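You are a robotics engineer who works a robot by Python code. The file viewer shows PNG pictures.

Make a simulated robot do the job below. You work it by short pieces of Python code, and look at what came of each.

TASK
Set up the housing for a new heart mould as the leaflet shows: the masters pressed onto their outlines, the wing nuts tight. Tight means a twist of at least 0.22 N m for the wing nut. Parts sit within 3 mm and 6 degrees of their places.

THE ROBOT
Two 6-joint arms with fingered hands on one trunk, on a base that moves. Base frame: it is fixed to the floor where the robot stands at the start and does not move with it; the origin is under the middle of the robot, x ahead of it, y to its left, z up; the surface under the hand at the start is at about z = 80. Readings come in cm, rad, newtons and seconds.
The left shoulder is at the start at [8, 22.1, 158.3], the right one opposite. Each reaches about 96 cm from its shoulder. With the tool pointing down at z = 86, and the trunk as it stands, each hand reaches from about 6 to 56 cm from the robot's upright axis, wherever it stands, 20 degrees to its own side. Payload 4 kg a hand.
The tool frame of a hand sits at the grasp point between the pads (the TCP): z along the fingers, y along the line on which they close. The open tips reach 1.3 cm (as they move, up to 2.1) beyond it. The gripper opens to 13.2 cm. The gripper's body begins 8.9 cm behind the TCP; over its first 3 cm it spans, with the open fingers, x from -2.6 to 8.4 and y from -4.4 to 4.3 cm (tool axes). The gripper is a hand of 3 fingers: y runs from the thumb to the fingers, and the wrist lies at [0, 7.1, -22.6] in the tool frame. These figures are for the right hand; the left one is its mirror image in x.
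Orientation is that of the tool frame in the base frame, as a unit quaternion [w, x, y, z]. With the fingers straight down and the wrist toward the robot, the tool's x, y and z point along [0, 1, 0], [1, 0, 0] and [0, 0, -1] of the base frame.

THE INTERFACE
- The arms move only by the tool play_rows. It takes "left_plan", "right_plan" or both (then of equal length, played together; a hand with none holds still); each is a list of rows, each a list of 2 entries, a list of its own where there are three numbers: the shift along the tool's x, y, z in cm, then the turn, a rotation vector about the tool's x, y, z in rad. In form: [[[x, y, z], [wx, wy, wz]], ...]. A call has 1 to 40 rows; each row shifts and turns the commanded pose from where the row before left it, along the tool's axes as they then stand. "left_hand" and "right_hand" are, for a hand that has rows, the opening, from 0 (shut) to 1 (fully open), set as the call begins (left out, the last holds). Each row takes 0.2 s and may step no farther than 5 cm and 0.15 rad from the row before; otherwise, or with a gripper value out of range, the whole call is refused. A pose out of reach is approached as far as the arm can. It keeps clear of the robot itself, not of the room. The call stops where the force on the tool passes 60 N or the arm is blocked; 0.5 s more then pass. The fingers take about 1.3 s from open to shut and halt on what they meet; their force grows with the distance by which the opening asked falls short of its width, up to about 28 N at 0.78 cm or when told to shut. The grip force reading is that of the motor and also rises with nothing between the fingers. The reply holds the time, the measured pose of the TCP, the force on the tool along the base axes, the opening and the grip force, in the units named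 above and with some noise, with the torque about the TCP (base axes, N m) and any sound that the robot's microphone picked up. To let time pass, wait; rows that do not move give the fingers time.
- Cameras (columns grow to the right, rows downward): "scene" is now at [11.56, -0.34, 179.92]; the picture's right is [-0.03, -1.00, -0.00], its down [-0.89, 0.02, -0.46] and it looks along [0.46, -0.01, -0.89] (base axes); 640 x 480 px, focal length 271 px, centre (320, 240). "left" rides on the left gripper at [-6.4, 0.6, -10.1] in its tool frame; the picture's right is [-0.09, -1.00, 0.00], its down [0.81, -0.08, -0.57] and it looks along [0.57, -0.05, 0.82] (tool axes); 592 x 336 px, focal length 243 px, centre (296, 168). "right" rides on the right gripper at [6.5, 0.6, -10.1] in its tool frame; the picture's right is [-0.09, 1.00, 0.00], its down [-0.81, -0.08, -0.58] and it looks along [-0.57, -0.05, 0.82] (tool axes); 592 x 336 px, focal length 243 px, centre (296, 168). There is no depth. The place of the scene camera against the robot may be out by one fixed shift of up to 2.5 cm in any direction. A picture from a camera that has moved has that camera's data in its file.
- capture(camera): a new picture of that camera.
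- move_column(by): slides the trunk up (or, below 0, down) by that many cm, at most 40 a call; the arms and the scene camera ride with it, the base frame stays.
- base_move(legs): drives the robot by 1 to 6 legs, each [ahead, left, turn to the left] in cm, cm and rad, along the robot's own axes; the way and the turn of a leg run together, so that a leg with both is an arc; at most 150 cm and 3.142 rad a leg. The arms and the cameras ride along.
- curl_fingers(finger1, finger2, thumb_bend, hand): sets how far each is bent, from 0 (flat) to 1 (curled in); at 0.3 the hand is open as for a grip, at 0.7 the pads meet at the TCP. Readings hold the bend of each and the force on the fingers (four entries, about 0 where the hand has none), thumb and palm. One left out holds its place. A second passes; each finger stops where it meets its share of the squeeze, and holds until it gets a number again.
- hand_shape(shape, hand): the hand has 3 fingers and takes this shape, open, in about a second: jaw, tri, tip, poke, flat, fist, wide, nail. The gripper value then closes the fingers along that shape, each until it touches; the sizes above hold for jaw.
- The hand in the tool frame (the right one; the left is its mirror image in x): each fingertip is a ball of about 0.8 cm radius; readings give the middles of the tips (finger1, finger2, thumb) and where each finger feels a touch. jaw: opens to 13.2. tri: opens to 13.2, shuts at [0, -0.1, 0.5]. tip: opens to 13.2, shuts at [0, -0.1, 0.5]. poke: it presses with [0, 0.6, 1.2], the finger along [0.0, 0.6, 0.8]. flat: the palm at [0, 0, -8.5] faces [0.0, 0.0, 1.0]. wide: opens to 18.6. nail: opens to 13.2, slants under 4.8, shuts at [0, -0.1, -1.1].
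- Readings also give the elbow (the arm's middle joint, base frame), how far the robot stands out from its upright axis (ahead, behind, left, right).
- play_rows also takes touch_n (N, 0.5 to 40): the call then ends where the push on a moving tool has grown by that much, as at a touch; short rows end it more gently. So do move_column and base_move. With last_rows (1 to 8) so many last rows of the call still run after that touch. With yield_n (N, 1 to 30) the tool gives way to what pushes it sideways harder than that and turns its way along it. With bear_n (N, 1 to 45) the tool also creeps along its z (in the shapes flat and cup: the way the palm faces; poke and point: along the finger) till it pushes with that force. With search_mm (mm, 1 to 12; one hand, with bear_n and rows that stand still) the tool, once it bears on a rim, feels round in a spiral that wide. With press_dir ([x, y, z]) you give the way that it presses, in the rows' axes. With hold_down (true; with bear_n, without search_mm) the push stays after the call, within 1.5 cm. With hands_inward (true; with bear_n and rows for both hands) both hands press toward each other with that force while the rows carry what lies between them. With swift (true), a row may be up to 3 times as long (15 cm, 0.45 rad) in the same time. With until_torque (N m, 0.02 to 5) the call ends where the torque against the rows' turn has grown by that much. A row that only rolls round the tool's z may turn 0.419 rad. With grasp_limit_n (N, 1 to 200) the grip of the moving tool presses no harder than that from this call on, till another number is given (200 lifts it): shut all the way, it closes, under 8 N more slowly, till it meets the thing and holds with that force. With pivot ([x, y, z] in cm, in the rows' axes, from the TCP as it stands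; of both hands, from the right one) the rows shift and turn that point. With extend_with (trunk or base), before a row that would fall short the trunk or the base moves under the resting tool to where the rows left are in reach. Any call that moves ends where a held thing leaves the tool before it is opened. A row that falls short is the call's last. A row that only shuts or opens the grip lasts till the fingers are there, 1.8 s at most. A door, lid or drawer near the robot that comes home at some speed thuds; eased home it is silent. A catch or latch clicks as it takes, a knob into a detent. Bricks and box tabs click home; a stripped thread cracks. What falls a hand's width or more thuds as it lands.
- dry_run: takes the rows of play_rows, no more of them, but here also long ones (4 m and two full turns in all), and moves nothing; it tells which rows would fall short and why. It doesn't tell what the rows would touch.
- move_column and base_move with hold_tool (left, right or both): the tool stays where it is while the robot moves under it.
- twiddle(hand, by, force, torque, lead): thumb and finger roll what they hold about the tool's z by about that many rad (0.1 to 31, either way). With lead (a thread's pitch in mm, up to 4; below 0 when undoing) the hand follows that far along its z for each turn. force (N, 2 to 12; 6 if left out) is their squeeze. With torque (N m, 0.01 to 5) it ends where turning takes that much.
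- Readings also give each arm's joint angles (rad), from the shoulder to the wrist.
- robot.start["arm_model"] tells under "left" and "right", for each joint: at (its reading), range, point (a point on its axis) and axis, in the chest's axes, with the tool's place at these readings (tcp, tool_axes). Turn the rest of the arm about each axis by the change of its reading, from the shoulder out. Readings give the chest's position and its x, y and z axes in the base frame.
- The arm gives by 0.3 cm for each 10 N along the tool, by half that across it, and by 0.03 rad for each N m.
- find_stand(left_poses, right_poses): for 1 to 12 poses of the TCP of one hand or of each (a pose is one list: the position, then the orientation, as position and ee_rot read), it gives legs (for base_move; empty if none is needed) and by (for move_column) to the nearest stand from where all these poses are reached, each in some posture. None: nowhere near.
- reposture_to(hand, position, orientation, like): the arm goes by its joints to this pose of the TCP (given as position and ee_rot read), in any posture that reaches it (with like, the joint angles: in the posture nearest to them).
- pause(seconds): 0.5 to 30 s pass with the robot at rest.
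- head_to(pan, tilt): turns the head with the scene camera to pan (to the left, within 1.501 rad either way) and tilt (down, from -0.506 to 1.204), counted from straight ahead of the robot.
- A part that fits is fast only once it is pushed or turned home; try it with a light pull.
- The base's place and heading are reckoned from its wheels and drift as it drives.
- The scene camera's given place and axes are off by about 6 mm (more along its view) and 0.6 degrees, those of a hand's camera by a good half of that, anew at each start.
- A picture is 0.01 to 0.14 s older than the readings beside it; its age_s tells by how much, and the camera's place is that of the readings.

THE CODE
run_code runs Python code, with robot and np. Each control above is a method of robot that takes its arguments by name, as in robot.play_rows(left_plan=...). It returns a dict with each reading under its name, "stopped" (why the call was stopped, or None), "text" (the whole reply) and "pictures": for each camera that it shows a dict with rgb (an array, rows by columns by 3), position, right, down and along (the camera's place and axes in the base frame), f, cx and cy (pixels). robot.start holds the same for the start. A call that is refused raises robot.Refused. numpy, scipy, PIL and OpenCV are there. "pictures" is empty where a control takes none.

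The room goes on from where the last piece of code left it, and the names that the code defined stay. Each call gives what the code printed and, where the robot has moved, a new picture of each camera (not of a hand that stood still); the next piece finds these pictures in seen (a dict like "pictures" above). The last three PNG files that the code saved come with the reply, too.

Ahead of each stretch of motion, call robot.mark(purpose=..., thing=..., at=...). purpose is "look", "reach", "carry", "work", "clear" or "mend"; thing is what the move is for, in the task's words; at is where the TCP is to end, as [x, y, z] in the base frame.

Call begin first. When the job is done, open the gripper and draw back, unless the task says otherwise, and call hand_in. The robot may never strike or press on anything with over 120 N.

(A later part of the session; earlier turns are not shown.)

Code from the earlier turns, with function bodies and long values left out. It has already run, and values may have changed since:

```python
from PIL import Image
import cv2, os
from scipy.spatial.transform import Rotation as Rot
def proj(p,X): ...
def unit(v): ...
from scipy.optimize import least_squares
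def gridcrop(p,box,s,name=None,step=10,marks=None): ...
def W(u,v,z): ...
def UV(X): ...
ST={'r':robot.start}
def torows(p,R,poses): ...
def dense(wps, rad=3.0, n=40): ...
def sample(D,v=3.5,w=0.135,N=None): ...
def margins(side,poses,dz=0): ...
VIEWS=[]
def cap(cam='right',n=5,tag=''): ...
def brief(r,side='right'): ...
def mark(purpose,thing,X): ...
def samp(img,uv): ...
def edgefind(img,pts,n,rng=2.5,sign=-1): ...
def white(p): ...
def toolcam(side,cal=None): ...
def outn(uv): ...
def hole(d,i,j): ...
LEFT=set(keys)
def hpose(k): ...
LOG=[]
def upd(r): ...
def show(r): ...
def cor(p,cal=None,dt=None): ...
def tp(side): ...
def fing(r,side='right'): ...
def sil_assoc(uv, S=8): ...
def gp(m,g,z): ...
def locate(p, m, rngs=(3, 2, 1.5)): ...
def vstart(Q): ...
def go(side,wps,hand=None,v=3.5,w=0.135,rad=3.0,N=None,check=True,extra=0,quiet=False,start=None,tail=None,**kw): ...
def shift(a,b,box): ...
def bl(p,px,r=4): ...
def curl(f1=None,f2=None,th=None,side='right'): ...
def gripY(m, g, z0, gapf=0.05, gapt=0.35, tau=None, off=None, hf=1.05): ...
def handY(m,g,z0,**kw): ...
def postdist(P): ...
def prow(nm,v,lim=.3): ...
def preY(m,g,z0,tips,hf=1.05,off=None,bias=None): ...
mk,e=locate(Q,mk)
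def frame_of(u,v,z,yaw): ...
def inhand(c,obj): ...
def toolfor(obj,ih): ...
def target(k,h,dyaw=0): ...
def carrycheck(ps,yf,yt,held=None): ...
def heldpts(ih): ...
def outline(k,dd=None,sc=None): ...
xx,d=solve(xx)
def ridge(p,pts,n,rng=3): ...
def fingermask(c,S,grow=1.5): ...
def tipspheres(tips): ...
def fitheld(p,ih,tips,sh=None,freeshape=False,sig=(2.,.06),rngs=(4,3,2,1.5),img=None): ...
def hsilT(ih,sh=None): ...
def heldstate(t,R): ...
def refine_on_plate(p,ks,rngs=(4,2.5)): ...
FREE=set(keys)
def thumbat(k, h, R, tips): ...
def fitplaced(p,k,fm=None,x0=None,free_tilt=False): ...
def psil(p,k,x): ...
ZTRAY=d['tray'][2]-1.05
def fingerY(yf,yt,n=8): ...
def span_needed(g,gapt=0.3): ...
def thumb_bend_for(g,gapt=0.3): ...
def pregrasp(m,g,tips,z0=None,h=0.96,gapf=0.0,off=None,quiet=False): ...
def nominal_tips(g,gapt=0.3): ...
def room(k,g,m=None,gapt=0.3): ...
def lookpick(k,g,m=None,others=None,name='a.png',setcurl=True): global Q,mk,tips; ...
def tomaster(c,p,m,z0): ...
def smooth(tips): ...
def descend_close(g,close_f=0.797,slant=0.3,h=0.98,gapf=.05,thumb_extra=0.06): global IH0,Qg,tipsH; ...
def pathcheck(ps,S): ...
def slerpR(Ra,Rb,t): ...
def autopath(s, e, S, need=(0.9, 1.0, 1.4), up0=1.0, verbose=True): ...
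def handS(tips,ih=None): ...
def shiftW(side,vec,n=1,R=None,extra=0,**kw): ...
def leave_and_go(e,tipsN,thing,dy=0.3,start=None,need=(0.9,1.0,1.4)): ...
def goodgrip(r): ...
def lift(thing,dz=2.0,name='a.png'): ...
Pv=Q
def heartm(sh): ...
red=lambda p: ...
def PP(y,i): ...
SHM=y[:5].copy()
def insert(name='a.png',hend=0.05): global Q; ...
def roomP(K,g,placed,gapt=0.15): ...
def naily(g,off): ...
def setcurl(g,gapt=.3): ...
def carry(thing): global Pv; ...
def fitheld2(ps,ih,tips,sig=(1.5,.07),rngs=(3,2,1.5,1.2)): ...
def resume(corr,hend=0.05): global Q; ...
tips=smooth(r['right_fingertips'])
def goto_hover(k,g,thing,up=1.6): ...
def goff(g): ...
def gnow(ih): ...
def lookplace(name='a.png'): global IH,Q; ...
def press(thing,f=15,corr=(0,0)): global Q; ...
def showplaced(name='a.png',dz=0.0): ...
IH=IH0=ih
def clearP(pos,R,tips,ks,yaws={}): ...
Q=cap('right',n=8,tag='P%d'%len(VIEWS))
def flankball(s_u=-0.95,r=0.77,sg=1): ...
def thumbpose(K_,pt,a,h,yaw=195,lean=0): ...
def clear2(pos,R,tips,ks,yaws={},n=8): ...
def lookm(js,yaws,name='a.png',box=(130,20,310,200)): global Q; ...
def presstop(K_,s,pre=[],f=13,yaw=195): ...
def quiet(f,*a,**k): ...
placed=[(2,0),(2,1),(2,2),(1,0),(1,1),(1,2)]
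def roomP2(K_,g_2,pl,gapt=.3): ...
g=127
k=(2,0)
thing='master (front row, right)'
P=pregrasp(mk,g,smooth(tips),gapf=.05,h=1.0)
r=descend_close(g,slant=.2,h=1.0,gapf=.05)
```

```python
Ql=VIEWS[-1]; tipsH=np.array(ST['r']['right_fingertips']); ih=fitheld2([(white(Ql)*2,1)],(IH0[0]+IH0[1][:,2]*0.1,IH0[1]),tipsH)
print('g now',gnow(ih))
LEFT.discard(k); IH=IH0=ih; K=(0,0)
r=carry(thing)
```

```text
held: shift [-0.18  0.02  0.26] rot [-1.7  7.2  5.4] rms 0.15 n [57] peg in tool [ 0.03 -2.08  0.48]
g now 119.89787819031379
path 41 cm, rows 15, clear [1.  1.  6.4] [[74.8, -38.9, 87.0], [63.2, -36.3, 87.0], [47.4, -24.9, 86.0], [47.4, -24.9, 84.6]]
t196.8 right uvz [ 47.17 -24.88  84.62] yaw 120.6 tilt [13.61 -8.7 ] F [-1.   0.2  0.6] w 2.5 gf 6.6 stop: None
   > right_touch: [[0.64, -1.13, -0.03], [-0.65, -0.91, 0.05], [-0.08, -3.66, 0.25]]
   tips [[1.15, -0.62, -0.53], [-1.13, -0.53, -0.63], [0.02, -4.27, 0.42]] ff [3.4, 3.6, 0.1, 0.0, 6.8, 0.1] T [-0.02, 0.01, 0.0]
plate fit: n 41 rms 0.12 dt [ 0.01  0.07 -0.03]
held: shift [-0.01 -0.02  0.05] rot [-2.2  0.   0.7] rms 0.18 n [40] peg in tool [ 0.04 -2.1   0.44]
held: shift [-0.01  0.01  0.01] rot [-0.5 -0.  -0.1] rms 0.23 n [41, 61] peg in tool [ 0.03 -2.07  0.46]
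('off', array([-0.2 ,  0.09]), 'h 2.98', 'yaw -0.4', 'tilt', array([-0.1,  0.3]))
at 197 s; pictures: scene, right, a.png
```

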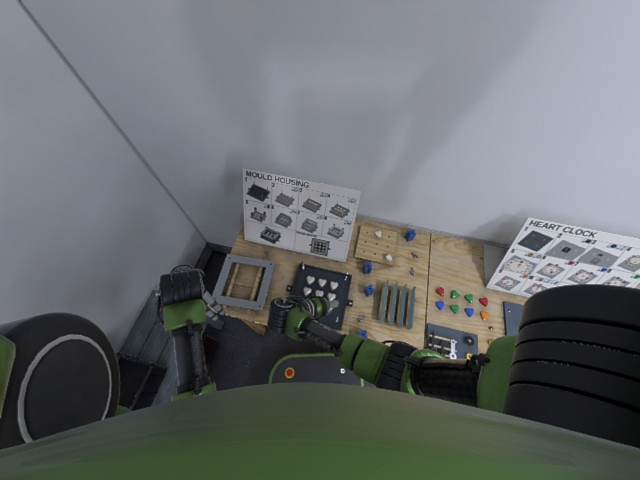

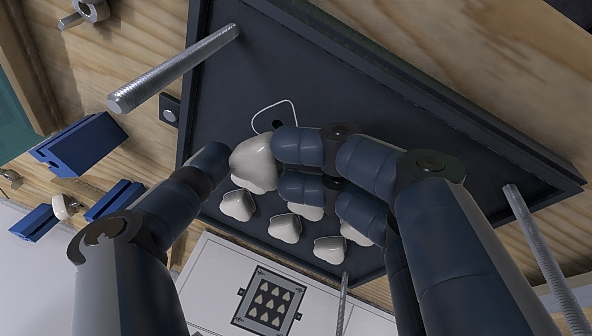

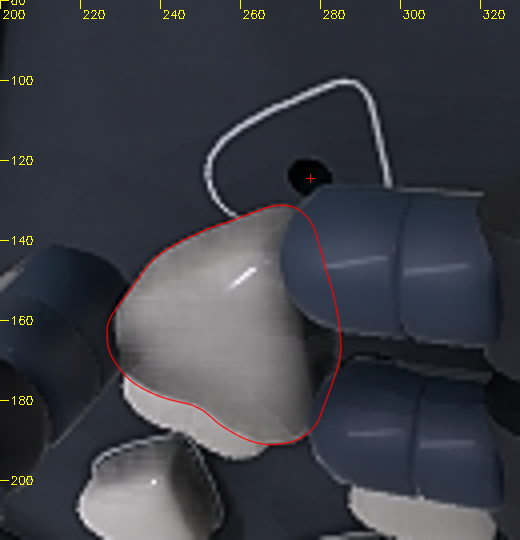

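```python
def fitheld3(ps,ih,tips,sig=(1.5,.1),rngs=(3,2,1.5,1.2),grow=0.3):
    c=toolcam('right'); fm=fingermask(c,tipspheres(tips),grow); M=heartm(SHM); x=np.zeros(6)
    def P_(y): return ih[0]+ih[1]@y[:3],ih[1]@Rot.from_rotvec(y[3:6]).as_matrix()
    for rng in rngs:
        t,R=P_(x); uv=proj(c,t+M@R.T); k_,n,_=sil_assoc(uv); pts=uv.reshape(-1,2)[k_]; obs=[]
        for img,wt in ps:
            tt_,gs=edgefind(img,pts,n,rng); e=pts+n*tt_[:,None]; obs.append((e,wt*np.clip((gs-8)/20,0,1)*((samp(fm,e)+samp(fm,e-n))<.2)))
        def f(y):
            t,R=P_(y); uv=proj(c,t+M.reshape(-1,3)[k_]@R.T)
            rr=np.concatenate([((uv-e)*n).sum(1)*w*.6 for e,w in obs]); rr=np.sign(rr)*.25*np.sqrt(np.log1p((rr/.25)**2))
            return np.r_[rr,y[3:5]/np.radians(sig[0])*.3,y[2:3]/sig[1]*.3]
        o=least_squares(f,x,diff_step=1e-4,x_scale=[.1,.1,.1,.05,.05,.05]); x=o.x
    print('held: shift',x[:3].round(2),'rot',np.degrees(x[3:]).round(1),'rms %.2f'%np.sqrt((o.fun[:-3]**2).sum()/sum(((w*.6)**2).sum() for e,w in obs)),'n',[int((w>0).sum()) for e,w in obs],'peg in tool',P_(x)[0].round(2),'g %.1f'%gnow(P_(x)))
    return P_(x)
cg=cor(Qg); IHp=inhand(dict(t=P[0],R=cg['R']),frame_of(mk[0],mk[1],ZTRAY,mk[2]))
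print('planned peg',IHp[0].round(2),gnow(IHp))
IHg=fitheld3([(white(Qg)*2,1)],IHp,tipsH,sig=(.5,.15))
IHa=fitheld3([(white(Ql)*2,1)],IHg,tipsH,sig=(.7,.15)); IHb=fitheld3([(white(Ql)*2,1)],IHg,tipsH,sig=(10,.3))
C_=np.array([[.69,-1.07,0],[-.70,-.98,.09],[-.08,-3.71,.28]]); Mh=heartm(SHM)
Mh=np.concatenate([Mh[i]*(1-t)+Mh[i+1]*t for i in range(len(Mh)-1) for t in np.linspace(0,1,6)])
for nm,ih in (('plan',IHp),('level',IHa),('free',IHb),('used',IH)):
    L_=(C_-ih[0])@ih[1]; print(nm,L_.round(2).tolist(),[round(float(np.linalg.norm(Mh-p_,axis=1).min()),2) for p_ in L_])
ims=[np.hstack([gridcrop(q_,(215,120,300,205),5,step=20,marks=m_) for m_ in (None,[hsilT(IHa)],[hsilT(IH)])]) for q_ in (Qg,Ql,Pv)]
Image.fromarray(np.vstack(ims)).save('a.png')
```

```text
planned peg [-0.1  -2.12  0.85] 127.02669805329185
held: shift [-0.08  0.02  0.28] rot [-0.1  0.1  2.8] rms 0.22 n [58] peg in tool [-0.05 -2.12  0.57] g 124.1
held: shift [-0.02  0.02 -0.02] rot [-1.1  0.6  1.3] rms 0.29 n [68] peg in tool [-0.05 -2.09  0.58] g 122.6
held: shift [-0.11  0.01  0.09] rot [-1.6  7.   2.4] rms 0.15 n [64] peg in tool [ 0.03 -2.07  0.47] g 120.1
plan [[-1.36, 0.49, 0.61], [-0.3, 1.38, 0.5], [0.84, -1.15, 0.9]] [0.09, 0.23, 0.15]
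level [[-1.23, 0.53, 0.35], [-0.1, 1.34, 0.28], [0.85, -1.28, 0.62]] [0.06, 0.13, 0.06]
free [[-1.15, 0.57, 0.12], [0.0, 1.36, 0.18], [0.85, -1.28, 0.61]] [0.06, 0.1, 0.04]
used [[-1.15, 0.57, 0.12], [0.0, 1.35, 0.18], [0.84, -1.29, 0.6]] [0.05, 0.1, 0.03]
at 197 s; pictures: a.png
```

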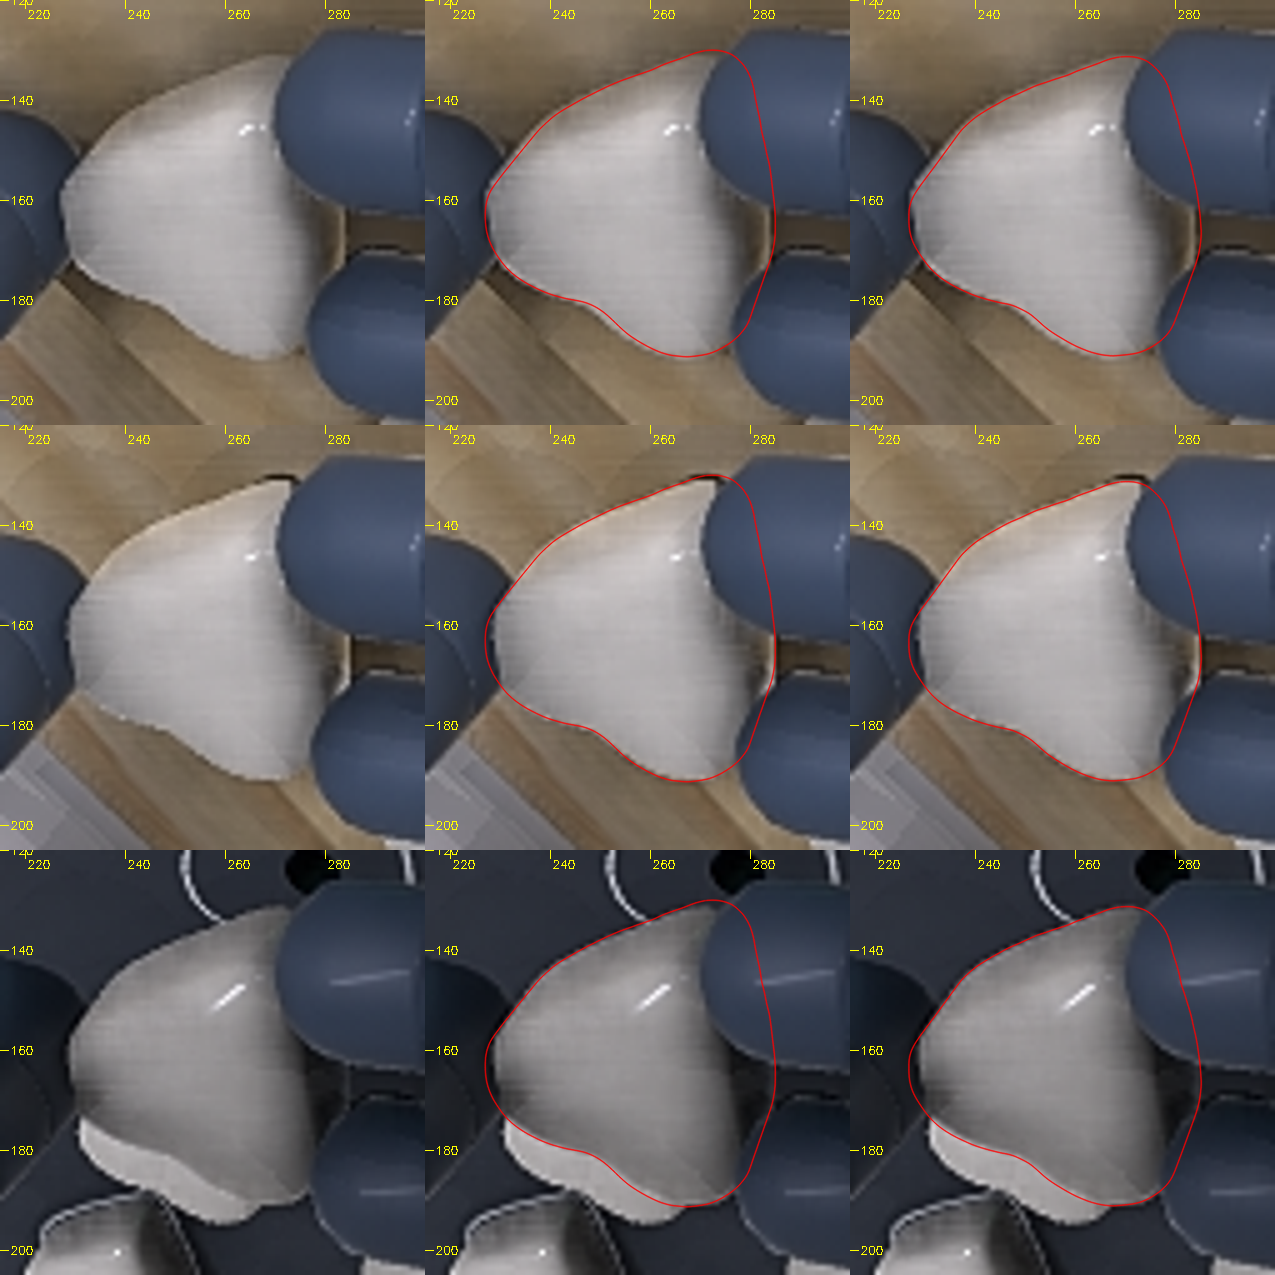

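```python
byt={v['tag']:v for v in VIEWS}
for tg,K_ in (('P61',(1,0)),('P60',(1,0)),('P58',(1,0)),('P57',(1,0))):
    v=byt[tg]; c=cor(v); hp=hpose(K_)
    if tg=='P61': ih0=inhand(c,frame_of(hp[0],hp[1],d['plate'][2],hp[2])); print(ih0[0].round(2),gnow(ih0))
    fitheld3([(red(v),1)],ih0,tipsH,sig=(10,.3))
print([v['tag'] for v in VIEWS[50:]])
for v in VIEWS:
    if v['tag'] in ('L56','G55','L55','G54'): print(v['tag']); fitheld3([(white(v)*2,1)],ih0,tipsH,sig=(10,.3))
print('now: in tray'); IHgf=fitheld3([(white(Qg)*2,1)],IHg,tipsH,sig=(10,.3))
```

```text
[ 0.14 -2.07  0.55] 112.18033932117181
held: shift [-0.33  0.02  0.33] rot [-1.5 -1.7 -0.9] rms 0.22 n [62] peg in tool [ 0.44 -2.    0.2 ] g 113.2
held: shift [-0.26  0.04  0.19] rot [-1.5  3.5  0.6] rms 0.22 n [63] peg in tool [ 0.36 -1.97  0.33] g 110.7
held: shift [-0.03 -0.03  0.  ] rot [-1.8  2.4 -0.2] rms 0.18 n [59] peg in tool [ 0.18 -2.08  0.56] g 111.8
held: shift [-0.06  0.02  0.05] rot [-1.3  0.3 -0.1] rms 0.13 n [46] peg in tool [ 0.18 -2.04  0.5 ] g 112.1
['L50', 'P51', 'P52', 'P53', 'T54', 'G55', 'L56', 'P57', 'P58', 'P59', 'P60', 'P61', 'T62', 'G63', 'L64', 'P65', 'P66', 'P67', 'S68', 'T69', 'G70', 'L71', 'P72', 'P73', 'P74', 'P75', 'P76', 'P77', 'P78', 'P79', 'T80', 'T81', 'G82', 'L83', 'P84']
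G55
held: shift [ 0.01 -0.01 -0.02] rot [-1.   0.5 -0.1] rms 0.19 n [63] peg in tool [ 0.14 -2.08  0.58] g 112.1
L56
held: shift [-0.01 -0.01 -0.01] rot [-0.6 -0.  -0.1] rms 0.19 n [64] peg in tool [ 0.15 -2.08  0.56] g 112.2
now: in tray
held: shift [-0.06 -0.01  0.08] rot [1.4 5.5 2.1] rms 0.15 n [60] peg in tool [ 0.   -2.11  0.49] g 121.1
at 197 s; pictures: none, as the robot has not moved
```

```python
print(((np.array([[1.16,-.52,-.57],[-1.15,-.55,-.63],[0,-4.27,.42]])-IH[0])@IH[1]).round(2))
Pt=target(K,0.05); print(clear2(*Pt,np.array([[1.16,-.52,-.57],[-1.15,-.55,-.63],[0,-4.6,.42]]),placed),margins('right',[Pt]))
r=insert(hend=0.15)
```

```text
[[-1.94  0.87  0.47]
 [ 0.01  2.06  0.82]
 [ 1.08 -1.82  0.59]]
{'stud': 2.7} [0.23]
t199.1 right uvz [ 47.55 -24.78  82.59] yaw 121.3 tilt [13.63 -8.64] F [0.  0.1 1.1] w 2.51 gf 8.1 stop: stopped in row 9 (right hand): the force on the tool changed by as much as was asked; the commanded pose now lies on the row's line, as far along as the tool got
   > right_touch: [[0.66, -1.12, 0.0], [-0.67, -1.11, 0.12], [-0.13, -3.68, 0.17]]
   > stopped in row 9 (right hand): the force on the tool changed by as much as was asked; the commanded pose now lies on the row's line, as far along as the tool got
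   tips [[1.14, -0.62, -0.74], [-1.13, -0.53, -0.63], [0.02, -4.27, 0.42]] ff [3.8, 4.3, 0.0, 0.1, 7.2, 0.0] T [0.02, -0.02, -0.03]
numpy/_core/fromnumeric.py:3860: RuntimeWarning: Mean of empty slice.
  return _methods._mean(a, axis=axis, dtype=dtype,
numpy/_core/_methods.py:144: RuntimeWarning: invalid value encountered in scalar divide
  ret = ret.dtype.type(ret / rcount)
plate fit: n 0 rms nan dt [0. 0. 0.]
('off', array([0.16, 0.14]), 'h 0.99', 'yaw 0.3', 'tilt', array([-0. ,  0.4]))
at 199 s; pictures: scene, right, a.png
```

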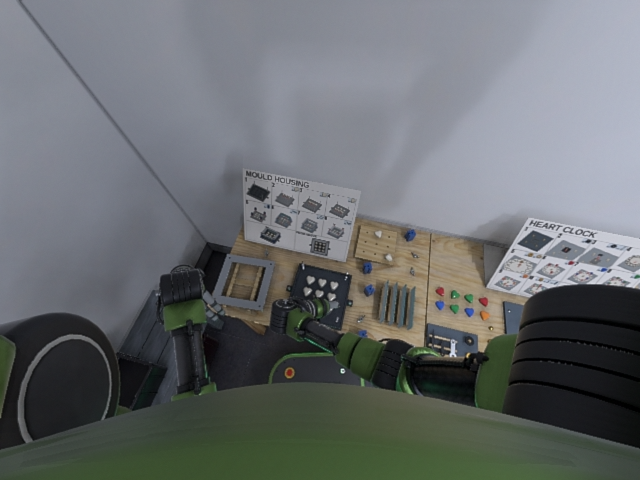

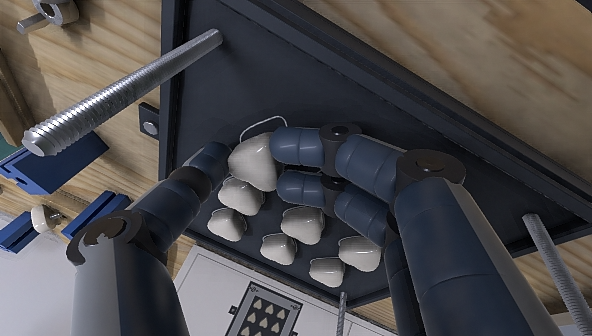

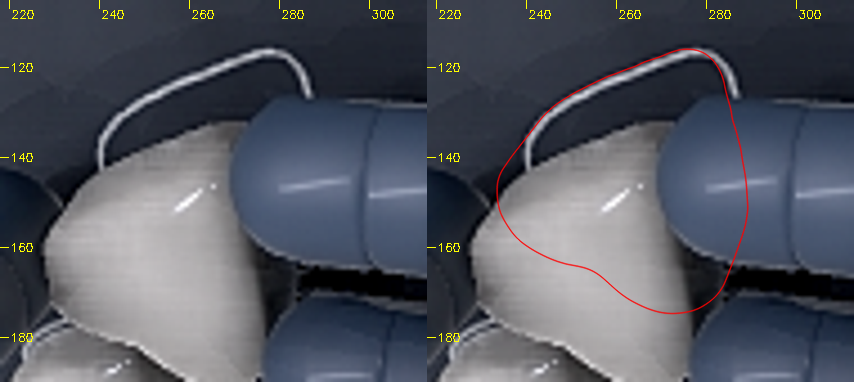

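```python
def refine2(p,rings,masters,ih=None,tips_=None,yaws={(2,1):4,(2,2):-2.2,(2,0):1.4,(1,1):-1.3,(1,2):-.5},sig=.08,rngs=(4,2.5,1.5)):
    p['dt']=np.zeros(3); c0=toolcam('right'); t_=np.array(ST['r']['right_fingertips']) if tips_ is None else tips_
    fm=fingermask(c0,fingerY(t_[:2,1],t_[2,1],12),3).astype(np.float32)
    if ih is not None:
        m=np.zeros(fm.shape,np.uint8); cv2.fillPoly(m,[np.round(hsilT(ih)).astype(np.int32)],1); fm=np.maximum(fm,cv2.dilate(m,np.ones((5,5),np.uint8)))
    M=heartm(SHM); img=red(p)
    for rng in rngs:
        c=cor(p); obs=[]
        for j in rings:
            X=outline(j); uv=proj(c,X); n=outn(uv); e,ok=ridge(p,uv,n,rng); ok&=samp(fm,e)<.5; obs.append((X[ok],n[ok],e[ok],np.ones(ok.sum())))
        occ=fm.copy()
        for j in sorted(masters,key=lambda j:np.linalg.norm(hole(d,*j)-c['position'])):
            hp=hpose(j); t,R=frame_of(hp[0],hp[1],d['plate'][2]+.01,hp[2]+np.radians(yaws.get(j,0))); X=t+M@R.T; uv=proj(c,X); kk,n,sl=sil_assoc(uv); pts=uv.reshape(-1,2)[kk]
            if sl.min()<4 or sl[:,0].max()>588 or sl[:,1].max()>332: continue
            tt_,gs=edgefind(img,pts,n,min(rng,2.5)); e=pts+n*tt_[:,None]; ok=(kk>=216)&(gs>20)&(samp(occ,e)<.3)&(samp(occ,e+2*n)<.3)&(samp(img,e+2.5*n)<70)
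            obs.append((X.reshape(-1,3)[kk][ok],n[ok],e[ok],np.full(ok.sum(),.5)))
            m=np.zeros(fm.shape,np.uint8); cv2.fillPoly(m,[np.round(sl).astype(np.int32)],1); occ=np.maximum(occ,m)
        X,n,e,w=[np.concatenate(a) for a in zip(*obs)]
        o=least_squares(lambda t: np.r_[((proj(cor(p,dt=t),X)-e)*n).sum(1)*.5*w,(t-[0,0,-.08])/sig*.3],p['dt'],loss='soft_l1',f_scale=.2); p['dt']=o.x
    print('plate fit: n',[len(a[0]) for a in obs],'rms %.2f dt'%(np.sqrt((o.fun[:-3]**2).sum()/((.5*w)**2).sum())),o.x.round(2))
tH=np.array(ST['r']['right_fingertips'])
IH1=fitheld3([(red(Q),1)],IH,tH,sig=(1.5,.07))
refine2(Q,[K],[],IH); print(heldstate(*vstart(Q)))
refine2(Pv,[K],placed,IH); print(heldstate(*vstart(Pv)))
refine2(Q,[K],placed,IH); print(heldstate(*vstart(Q)))
t,R=vstart(Q)
for nm,ih in (('used',IH),('refit',IH1),('level',IHa)):
    o=t+R@(ih[0]-ih[1][:,2]*.85); print(nm,'peg tip off',(UV(o)-UV(hole(d,*K))).round(2))
gridcrop(Q,(200,100,400,300),5,'a.png',step=20,marks=[proj(cor(Q),outline(K)),hsilT(IH1)]+[psil(Q,j,[0,0,0,0]) for j in placed])
```

```text
held: shift [ 0.02 -0.03  0.04] rot [ 0.   0.1 -0.2] rms 0.18 n [66] peg in tool [ 0.02 -2.11  0.44] g 120.0
plate fit: n [26] rms 0.11 dt [-0.   -0.11 -0.08]
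('off', array([0.13, 0.03]), 'h 0.90', 'yaw 0.3', 'tilt', array([-0. ,  0.4]))
plate fit: n [39, 26, 35, 0, 34, 32, 33] rms 0.18 dt [ 0.04  0.08 -0.08]
('off', array([-0.17,  0.09]), 'h 2.93', 'yaw -0.4', 'tilt', array([-0.1,  0.3]))
plate fit: n [26, 37, 37, 30, 37, 36, 34] rms 0.24 dt [-0.01 -0.11 -0.08]
('off', array([0.13, 0.04]), 'h 0.91', 'yaw 0.3', 'tilt', array([-0. ,  0.4]))
used peg tip off [0.13 0.03 0.06]
refit peg tip off [0.15 0.01 0.09]
level peg tip off [ 0.33  0.06 -0.04]
at 199 s; pictures: a.png
```

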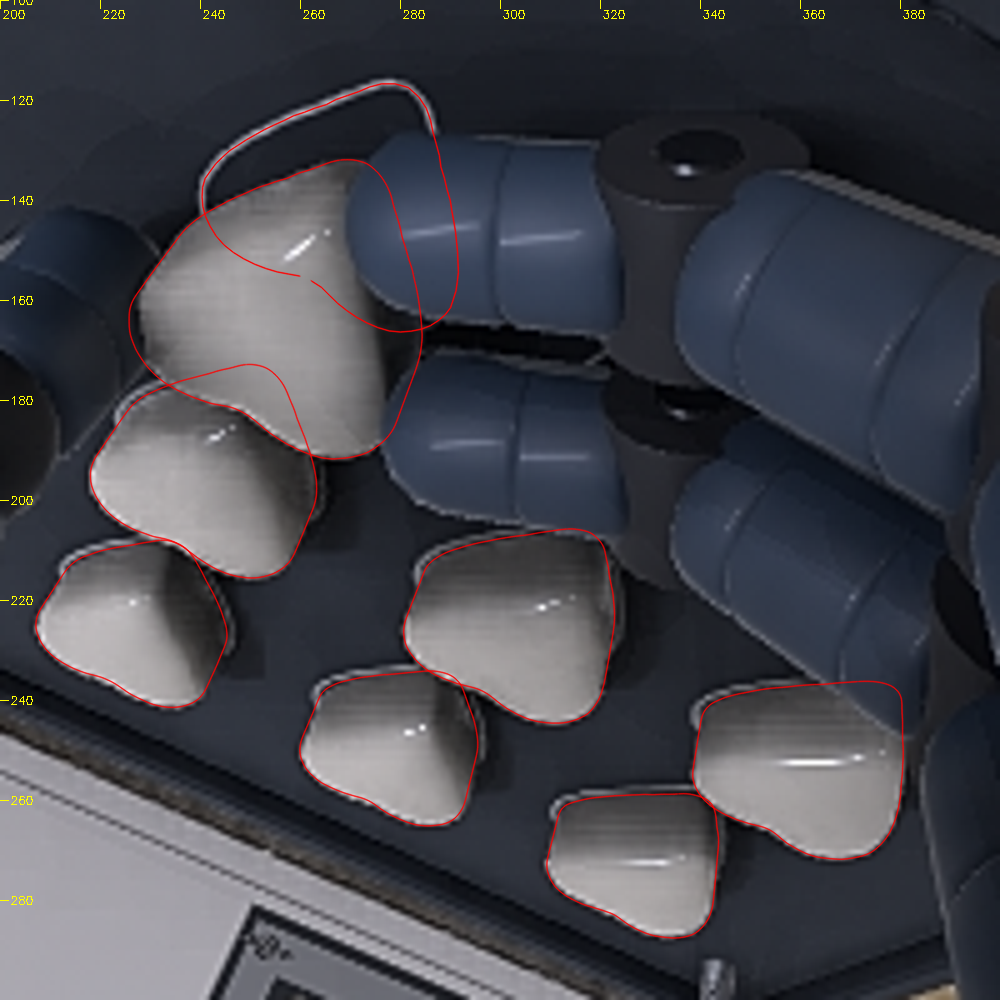

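```python
def resume(corr,hend=0.05,f=4.0):
    global Q
    t,R=vstart(Q); h=(t+R@IH[0])[2]-d['plate'][2]; c_=W(corr[0],corr[1],0)
    r=go('right',[(t+c_,R)],start=(t,R),tail=([0,0,hend-h],0.14),touch_n=f); fing(r)
    Q=cap('right',tag='P%d'%len(VIEWS)); refine2(Q,FREE,placed,IH); print(heldstate(*vstart(Q))); showplaced(); return r
r=resume((-0.10,-0.01),hend=.15)
```

```text
t200.8 right uvz [ 47.31 -24.92  82.01] yaw 121.2 tilt [13.68 -8.55] F [-0.3  1.8  1.3] w 2.51 gf 7.8 stop: None
   > right_touch: [[0.73, -1.07, -0.01], [-0.79, -1.16, 0.06], [-0.08, -3.74, 0.19]]
   tips [[1.14, -0.62, -0.74], [-1.13, -0.53, -0.63], [0.02, -4.27, 0.42]] ff [3.8, 5.0, 0.0, 0.0, 7.0, 0.0] T [-0.01, -0.02, -0.02]
plate fit: n [0, 3, 0, 36, 37, 32, 38, 37, 37] rms 0.31 dt [ 0.05 -0.01 -0.21]
('off', array([-0.03, -0.02]), 'h 0.19', 'yaw 0.2', 'tilt', array([-0.1,  0.3]))
at 201 s; pictures: scene, right, a.png
```

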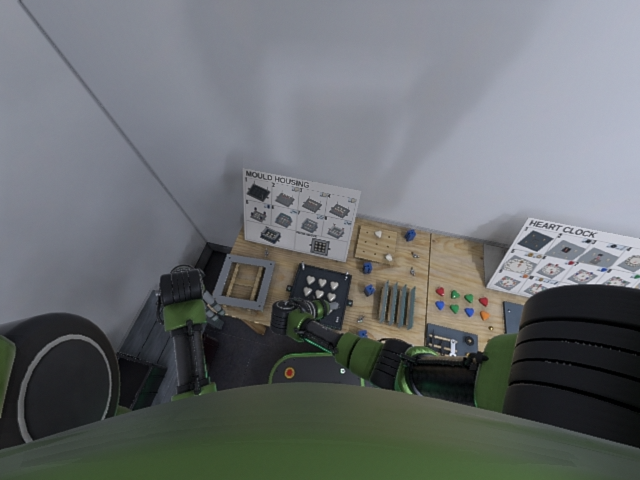

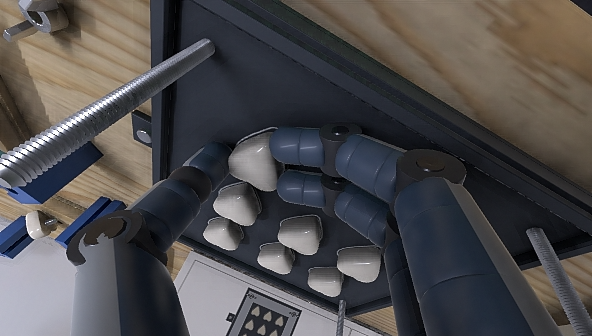

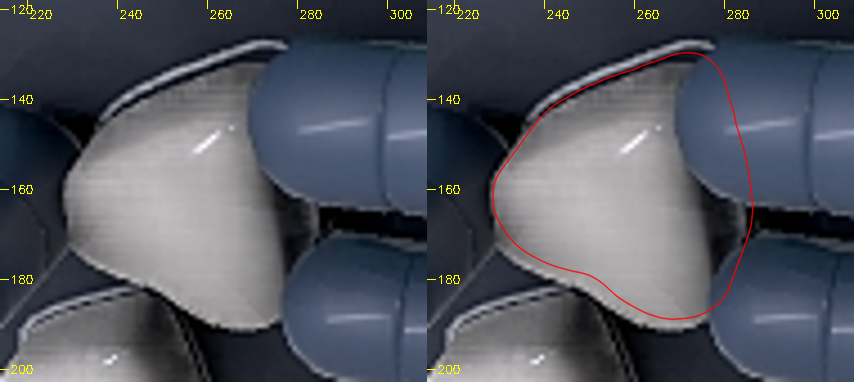

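```python
def press(thing,f=15,corr=(0,0)):
    global Q
    p0,R0_=tp('right'); mark('work',thing,p0-[0,0,.2])
    rows=[[[float(x) for x in R0_.T@(np.array([0,0,-.2])+(W(*corr,0) if i==0 else 0))],[0,0,0]] for i in range(9)]
    r=upd(robot.play_rows(right_plan=rows,touch_n=f)); brief(r); fing(r); print(r['right_bend'])
    Q=cap('right',tag='P%d'%len(VIEWS)); refine2(Q,FREE,placed,IH); print(heldstate(*vstart(Q))); showplaced(); return r
r=press(thing,f=14)
```

```text
t202.4 right uvz [ 47.41 -24.96  81.76] yaw 121.1 tilt [13.82 -8.98] F [-0.9  0.3  3.8] w 2.61 gf 8.1 stop: stopped in row 5 (right hand): the force on the tool changed by as much as was asked; the commanded pose now lies on the row's line, as far along as the tool got
   > right_touch: [[0.89, -0.93, -0.01], [-0.7, -1.08, 0.08], [0.04, -4.01, 0.49]]
   > stopped in row 5 (right hand): the force on the tool changed by as much as was asked; the commanded pose now lies on the row's line, as far along as the tool got
   tips [[1.14, -0.62, -0.74], [-1.13, -0.53, -0.63], [-0.04, -4.41, 0.34]] ff [3.9, 4.0, 0.1, 0.0, 7.4, 0.1] T [-0.07, -0.01, -0.01]
[0.79, 0.79, 0.49]
plate fit: n [0, 1, 0, 35, 37, 33, 37, 37, 37] rms 0.29 dt [-0.05  0.05 -0.11]
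('off', array([-0.01,  0.02]), 'h 0.06', 'yaw 0.0', 'tilt', array([-0.3,  0.7]))
at 202 s; pictures: scene, a.png
```

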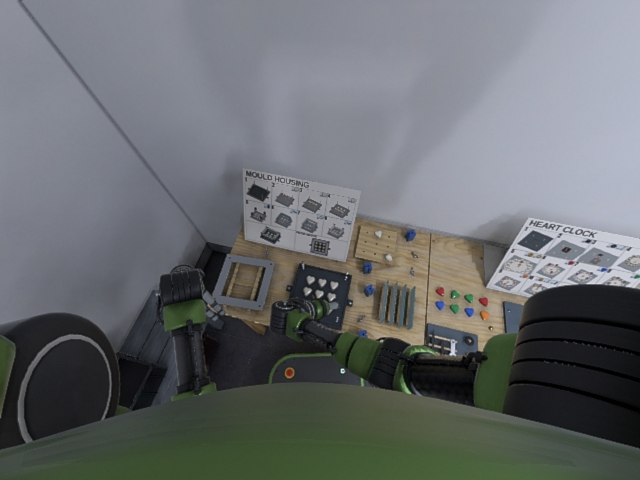

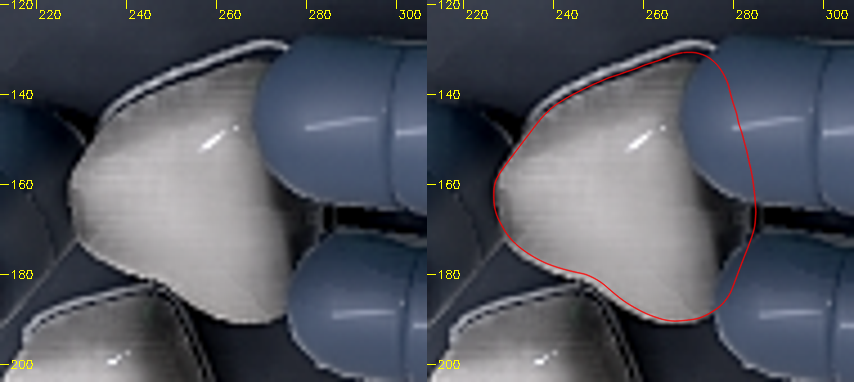

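```python
p0,R0_=tp('right'); mark('work',thing,p0+unit(np.r_[R0_[:2,1],0])*2.3+[0,0,1.2])
r=curl(0.783,0.783,0.462)
Q=cap('right',tag='P%d'%len(VIEWS)); refine2(Q,FREE,placed,IH); showplaced()
def thumbpress(K_,s,f=13,dy=.25):
    hp=hpose(K_); R=s[1]; ey=unit(np.r_[R[:2,1],0]); tt=np.array(ST['r']['right_fingertips'])[2]; T_=np.array([0,tt[1]-.1,.42]); top=W(hp[0],hp[1],d['plate'][2]+2.55)-R@T_
    a=s[0]+ey*dy*.6+[0,0,.2]; b=s[0]+ey*dy+[0,0,.6]; up=b.copy(); up[2]=top[2]
    ps=[(a,R),(b,R)]+sample(dense([(b,R),(up+[0,0,.1],R),(top+[0,0,.1],R),(top-[0,0,.2],R)],.5),.7,.1)
    print('thumb clear',[clear2(*p_,smooth(ST['r']['right_fingertips']),placed+[K_]) for p_ in ps])
    rows=torows(*s,ps)+[[[float(x) for x in R.T@np.array([0,0,-.15])],[0,0,0]]]*10
    return rows
rows=thumbpress(K,vstart(Q))
```

```text
t203.7 right uvz [ 47.38 -24.94  81.7 ] yaw 121.0 tilt [13.68 -8.67] F [0.6 1.  2.8] w 3.03 gf 1.9 stop: None
   > left_mean force: [0.08, 0.1, 0.03]
   > right_mean force: [-0.82, 0.49, 2.58]
   > right_touch: [[1.43, -0.36, -0.03], -, -]
   tips [[1.14, -0.62, -0.74], [-1.19, -0.49, -0.66], [-0.02, -4.91, 0.42]] ff [2.9, 0.1, 0.1, 0.0, 0.1, 0.0] T [-0.06, 0.03, 0.02]
   bend [0.79, 0.78, 0.47]
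plate fit: n [0, 0, 0, 35, 41, 34, 37, 37, 37] rms 0.29 dt [-0.01  0.02 -0.06]
thumb clear [{'f(0, 0)': 0.01, 't(0, 0)': 0.25, 'stud': 2.7}, {'f(0, 0)': 0.16, 't(0, 0)': 0.27, 'stud': 2.8}, {'f(0, 0)': 0.3, 't(0, 0)': 0.45, 'stud': 2.9}, {'f(0, 0)': 0.78, 't(0, 0)': 0.88, 'stud': 3.0}, {'t(0, 0)': 0.75, 'stud': 3.0}, {'t(0, 0)': 0.64, 'stud': 3.0}, {'t(0, 0)': 0.64, 'stud': 3.1}, {'t(0, 0)': 0.55, 'stud': 3.0}, {'t(0, 0)': 0.34, 'stud': 3.0}]
at 204 s; pictures: scene, right, a.png
```

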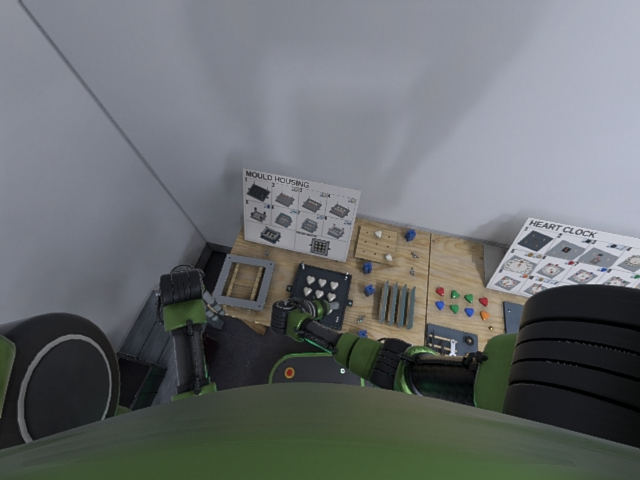

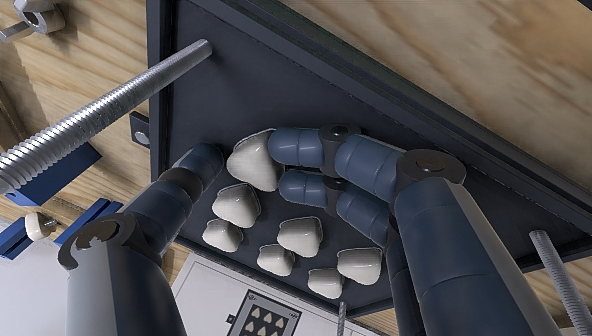

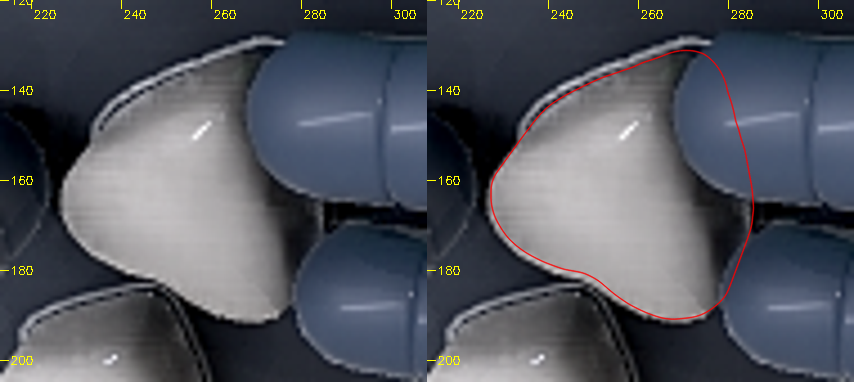

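```python
t_=np.array(ST['r']['right_fingertips']); fm=fingermask(toolcam('right'),fingerY(t_[:2,1],t_[2,1],12),2)
x,sl=fitplaced(Q,K,fm=fm); x2,sl2=fitplaced(Q,K,fm=fm,free_tilt=True)
for j in placed: fitplaced(Q,j,fm=fm)
a=gridcrop(Q,(215,120,300,205),7,step=20); b=gridcrop(Q,(215,120,300,205),7,step=20,marks=[sl]); Image.fromarray(np.hstack([a,b])).save('a.png')
```

```text
placed (0, 0) off [ 0.   -0.02  0.07] yaw 1.3 tilt [0. 0.] rms 0.25 n 65
placed (0, 0) off [-0.   -0.03  0.09] yaw 3.6 tilt [1.5 1.1] rms 0.29 n 57
placed (2, 0) off [ 0.02 -0.02  0.  ] yaw 2.9 tilt [ 0. -0.] rms 0.34 n 64
placed (2, 1) off [0.01 0.   0.  ] yaw 2.5 tilt [-0.1  0. ] rms 0.28 n 58
placed (2, 2) off [ 0.02  0.01 -0.  ] yaw -2.8 tilt [-0. -0.] rms 0.26 n 53
placed (1, 0) off [0.01 0.   0.01] yaw 0.1 tilt [-0.  0.] rms 0.22 n 62
placed (1, 1) off [-0.    0.01  0.01] yaw -1.3 tilt [-0.1  0. ] rms 0.28 n 58
placed (1, 2) off [0.   0.01 0.01] yaw -2.2 tilt [-0.  0.] rms 0.26 n 40
at 204 s; pictures: a.png
```

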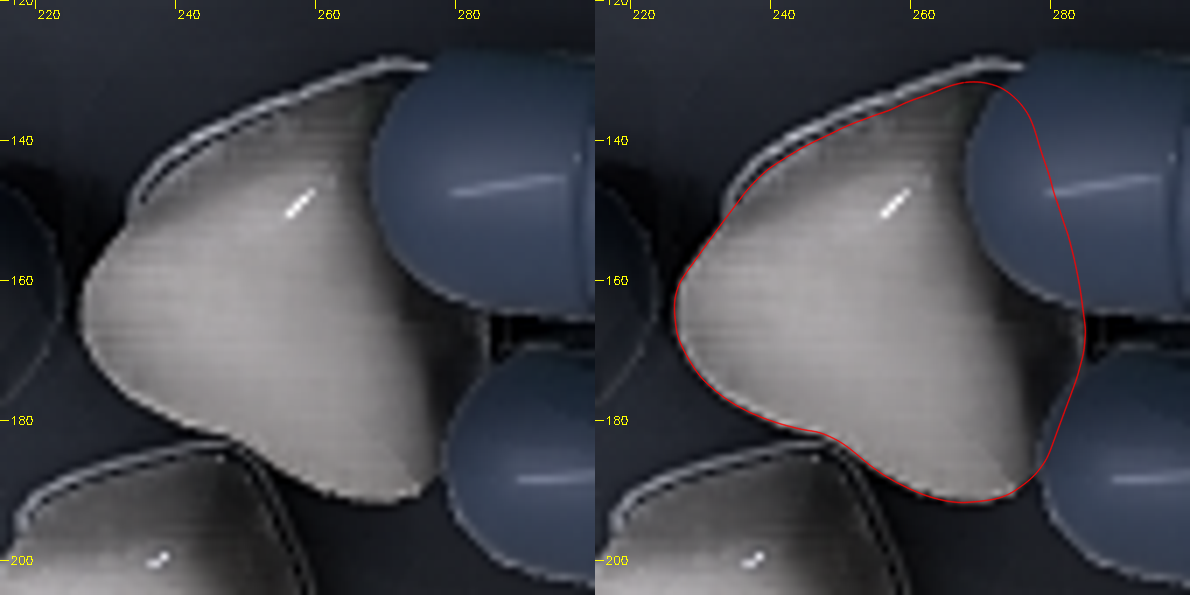

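```python
Q=cap('right',n=16,tag='P%d'%len(VIEWS)); refine2(Q,FREE,placed,IH)
B_=dict(Q); B_['rgb']=np.clip((Q['rgb']/255.)**.6*420-90,0,255).astype(np.uint8)
ims=[gridcrop(B_,(215,120,300,205),7,step=20,marks=m_) for m_ in (None,[psil(Q,K,[0,0,.02,0])],[psil(Q,K,[0,0,.02,3])],[psil(Q,K,[0,0,.02,6])])]
Image.fromarray(np.vstack([np.hstack(ims[:2]),np.hstack(ims[2:])])).save('a.png')
for a0 in (0,3,6): fitplaced(Q,K,fm=fm,x0=[0,0,0,np.radians(a0),0,0])
```

```text
plate fit: n [0, 0, 0, 35, 41, 34, 37, 37, 37] rms 0.29 dt [-0.01  0.02 -0.06]
placed (0, 0) off [ 0.   -0.02  0.07] yaw 1.3 tilt [0. 0.] rms 0.25 n 66
placed (0, 0) off [ 0.   -0.02  0.08] yaw 1.3 tilt [0. 0.] rms 0.24 n 65
placed (0, 0) off [-0.   -0.02  0.08] yaw 1.3 tilt [0. 0.] rms 0.24 n 63
at 204 s; pictures: a.png
```

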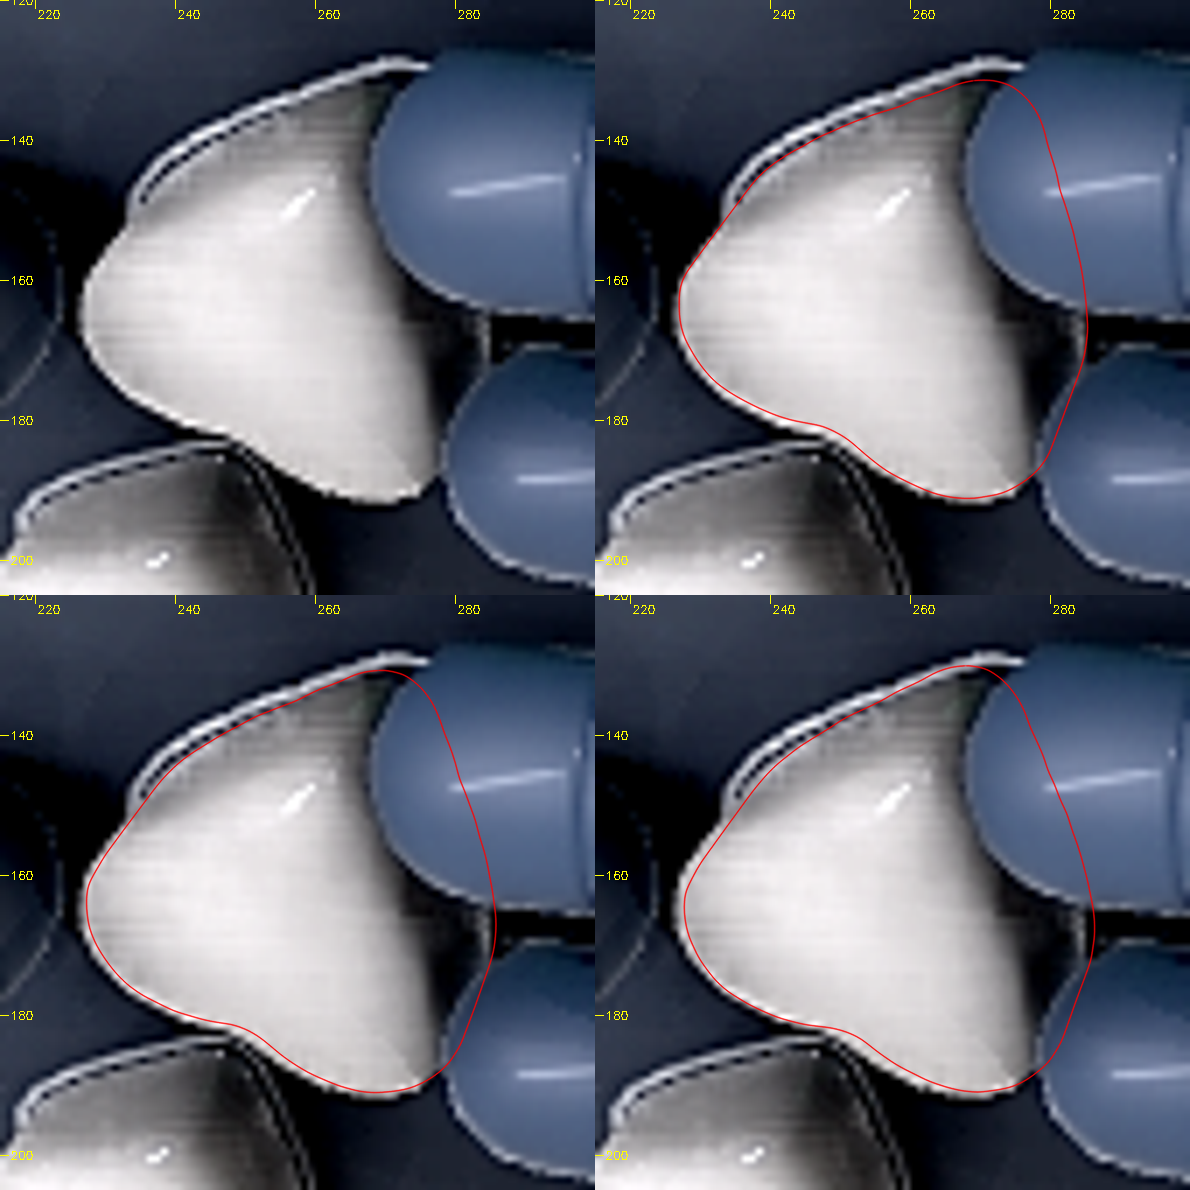

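```python
r=upd(robot.play_rows(right_plan=rows,touch_n=13)); brief(r); fing(r)
Q=cap('right',n=8,tag='P%d'%len(VIEWS)); refine2(Q,FREE,placed); t_=np.array(r['right_fingertips']); fm=fingermask(toolcam('right'),fingerY(t_[:2,1],t_[2,1],12),2); fitplaced(Q,K,fm=fm); showplaced()
```

```text
t207.9 right uvz [ 46.   -22.4   82.95] yaw 120.8 tilt [14.11 -9.57] F [-0.9  1.4  2.9] w 3.11 gf 2.6 stop: stopped in row 16 (right hand): the force on the tool changed by as much as was asked; the commanded pose now lies on the row's line, as far along as the tool got
   > right_touch: [-, -, [0.26, -5.13, 1.4]]
   > heard: snap
   > stopped in row 16 (right hand): the force on the tool changed by as much as was asked; the commanded pose now lies on the row's line, as far along as the tool got
   tips [[1.23, -0.49, -0.63], [-1.21, -0.57, -0.52], [-0.1, -4.92, 0.54]] ff [0.0, 0.1, 0.0, 0.1, 3.9, 0.1] T [-0.14, -0.13, -0.09]
plate fit: n [17, 9, 0, 33, 18, 37, 35, 22, 34] rms 0.22 dt [-0.03 -0.01 -0.12]
placed (0, 0) off [-0.01 -0.01  0.03] yaw 2.2 tilt [ 0. -0.] rms 0.40 n 40
at 208 s; pictures: scene, right, a.png
```

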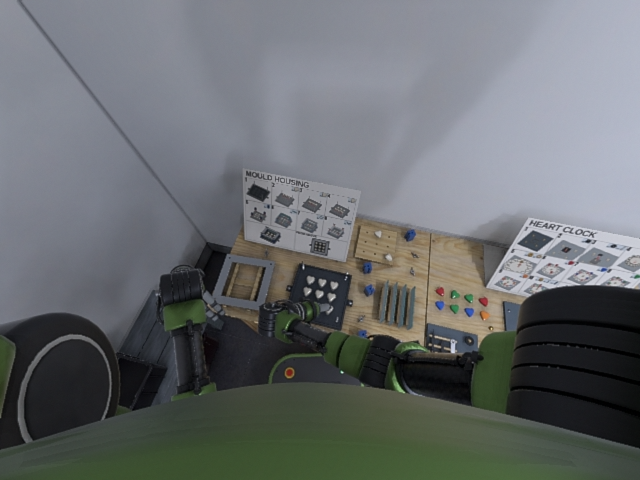

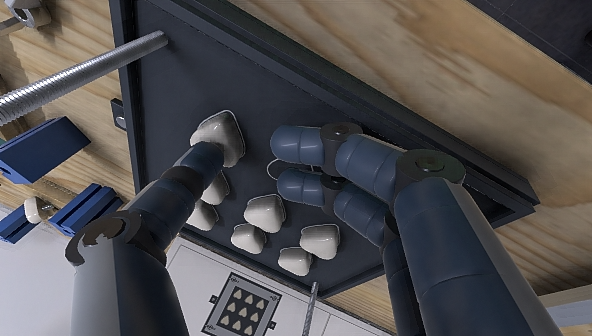

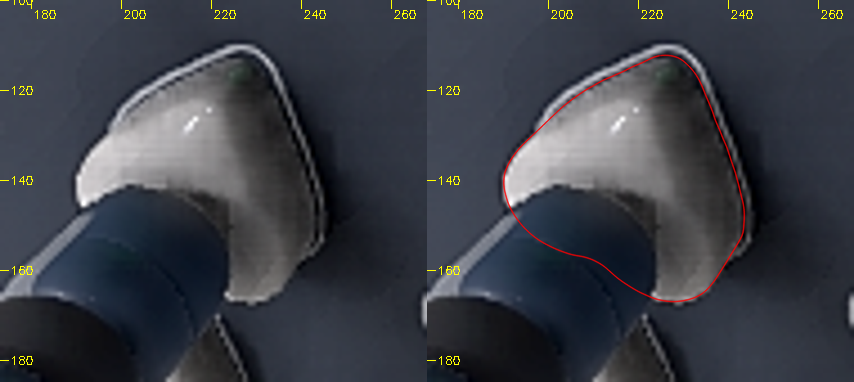

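```python
FREE.discard((0,0)); placed.append((0,0))
g=126; k=(2,1); thing='master (front row, middle)'
r=goto_hover(k,g,thing,up=1.0); fing(r); print(r['right_bend'])
a,b=naily(g,goff(g)); print('dy',a-b,thumb_bend_for(g))
lookpick(k,g,setcurl=False); P=pregrasp(mk,g,smooth(tips),gapf=.05,h=1.03)
```

```text
path 42 cm, rows 16, clear [1.5 5.1 3.5] [[58.4, -27.9, 91.0], [63.7, -30.2, 91.0], [69.0, -32.6, 91.0], [81.4, -38.1, 84.3]]
t211.6 right uvz [ 81.42 -38.07  83.55] yaw 155.4 tilt [ 8.65 -3.12] F [0.7 0.6 0.1] w 3.07 gf 0.2 stop: None
   tips [[1.23, -0.49, -0.63], [-1.21, -0.57, -0.52], [-0.05, -4.84, 0.5]] ff [0.1, 0.1, 0.0, 0.0, 0.0, 0.1] T [0.0, 0.01, 0.0]
[0.78, 0.78, 0.44]
dy 0.07915102597632862 0.4678431051677712
dt [ 0.03 -0.01  0.02] master off [-0.04  0.03] turn 29.1 (was 29.0) n [53]
lean 12.6 thumb gap 0.19 dy wanted 0.15 is 0.08
at 212 s; pictures: scene, right, a.png
```

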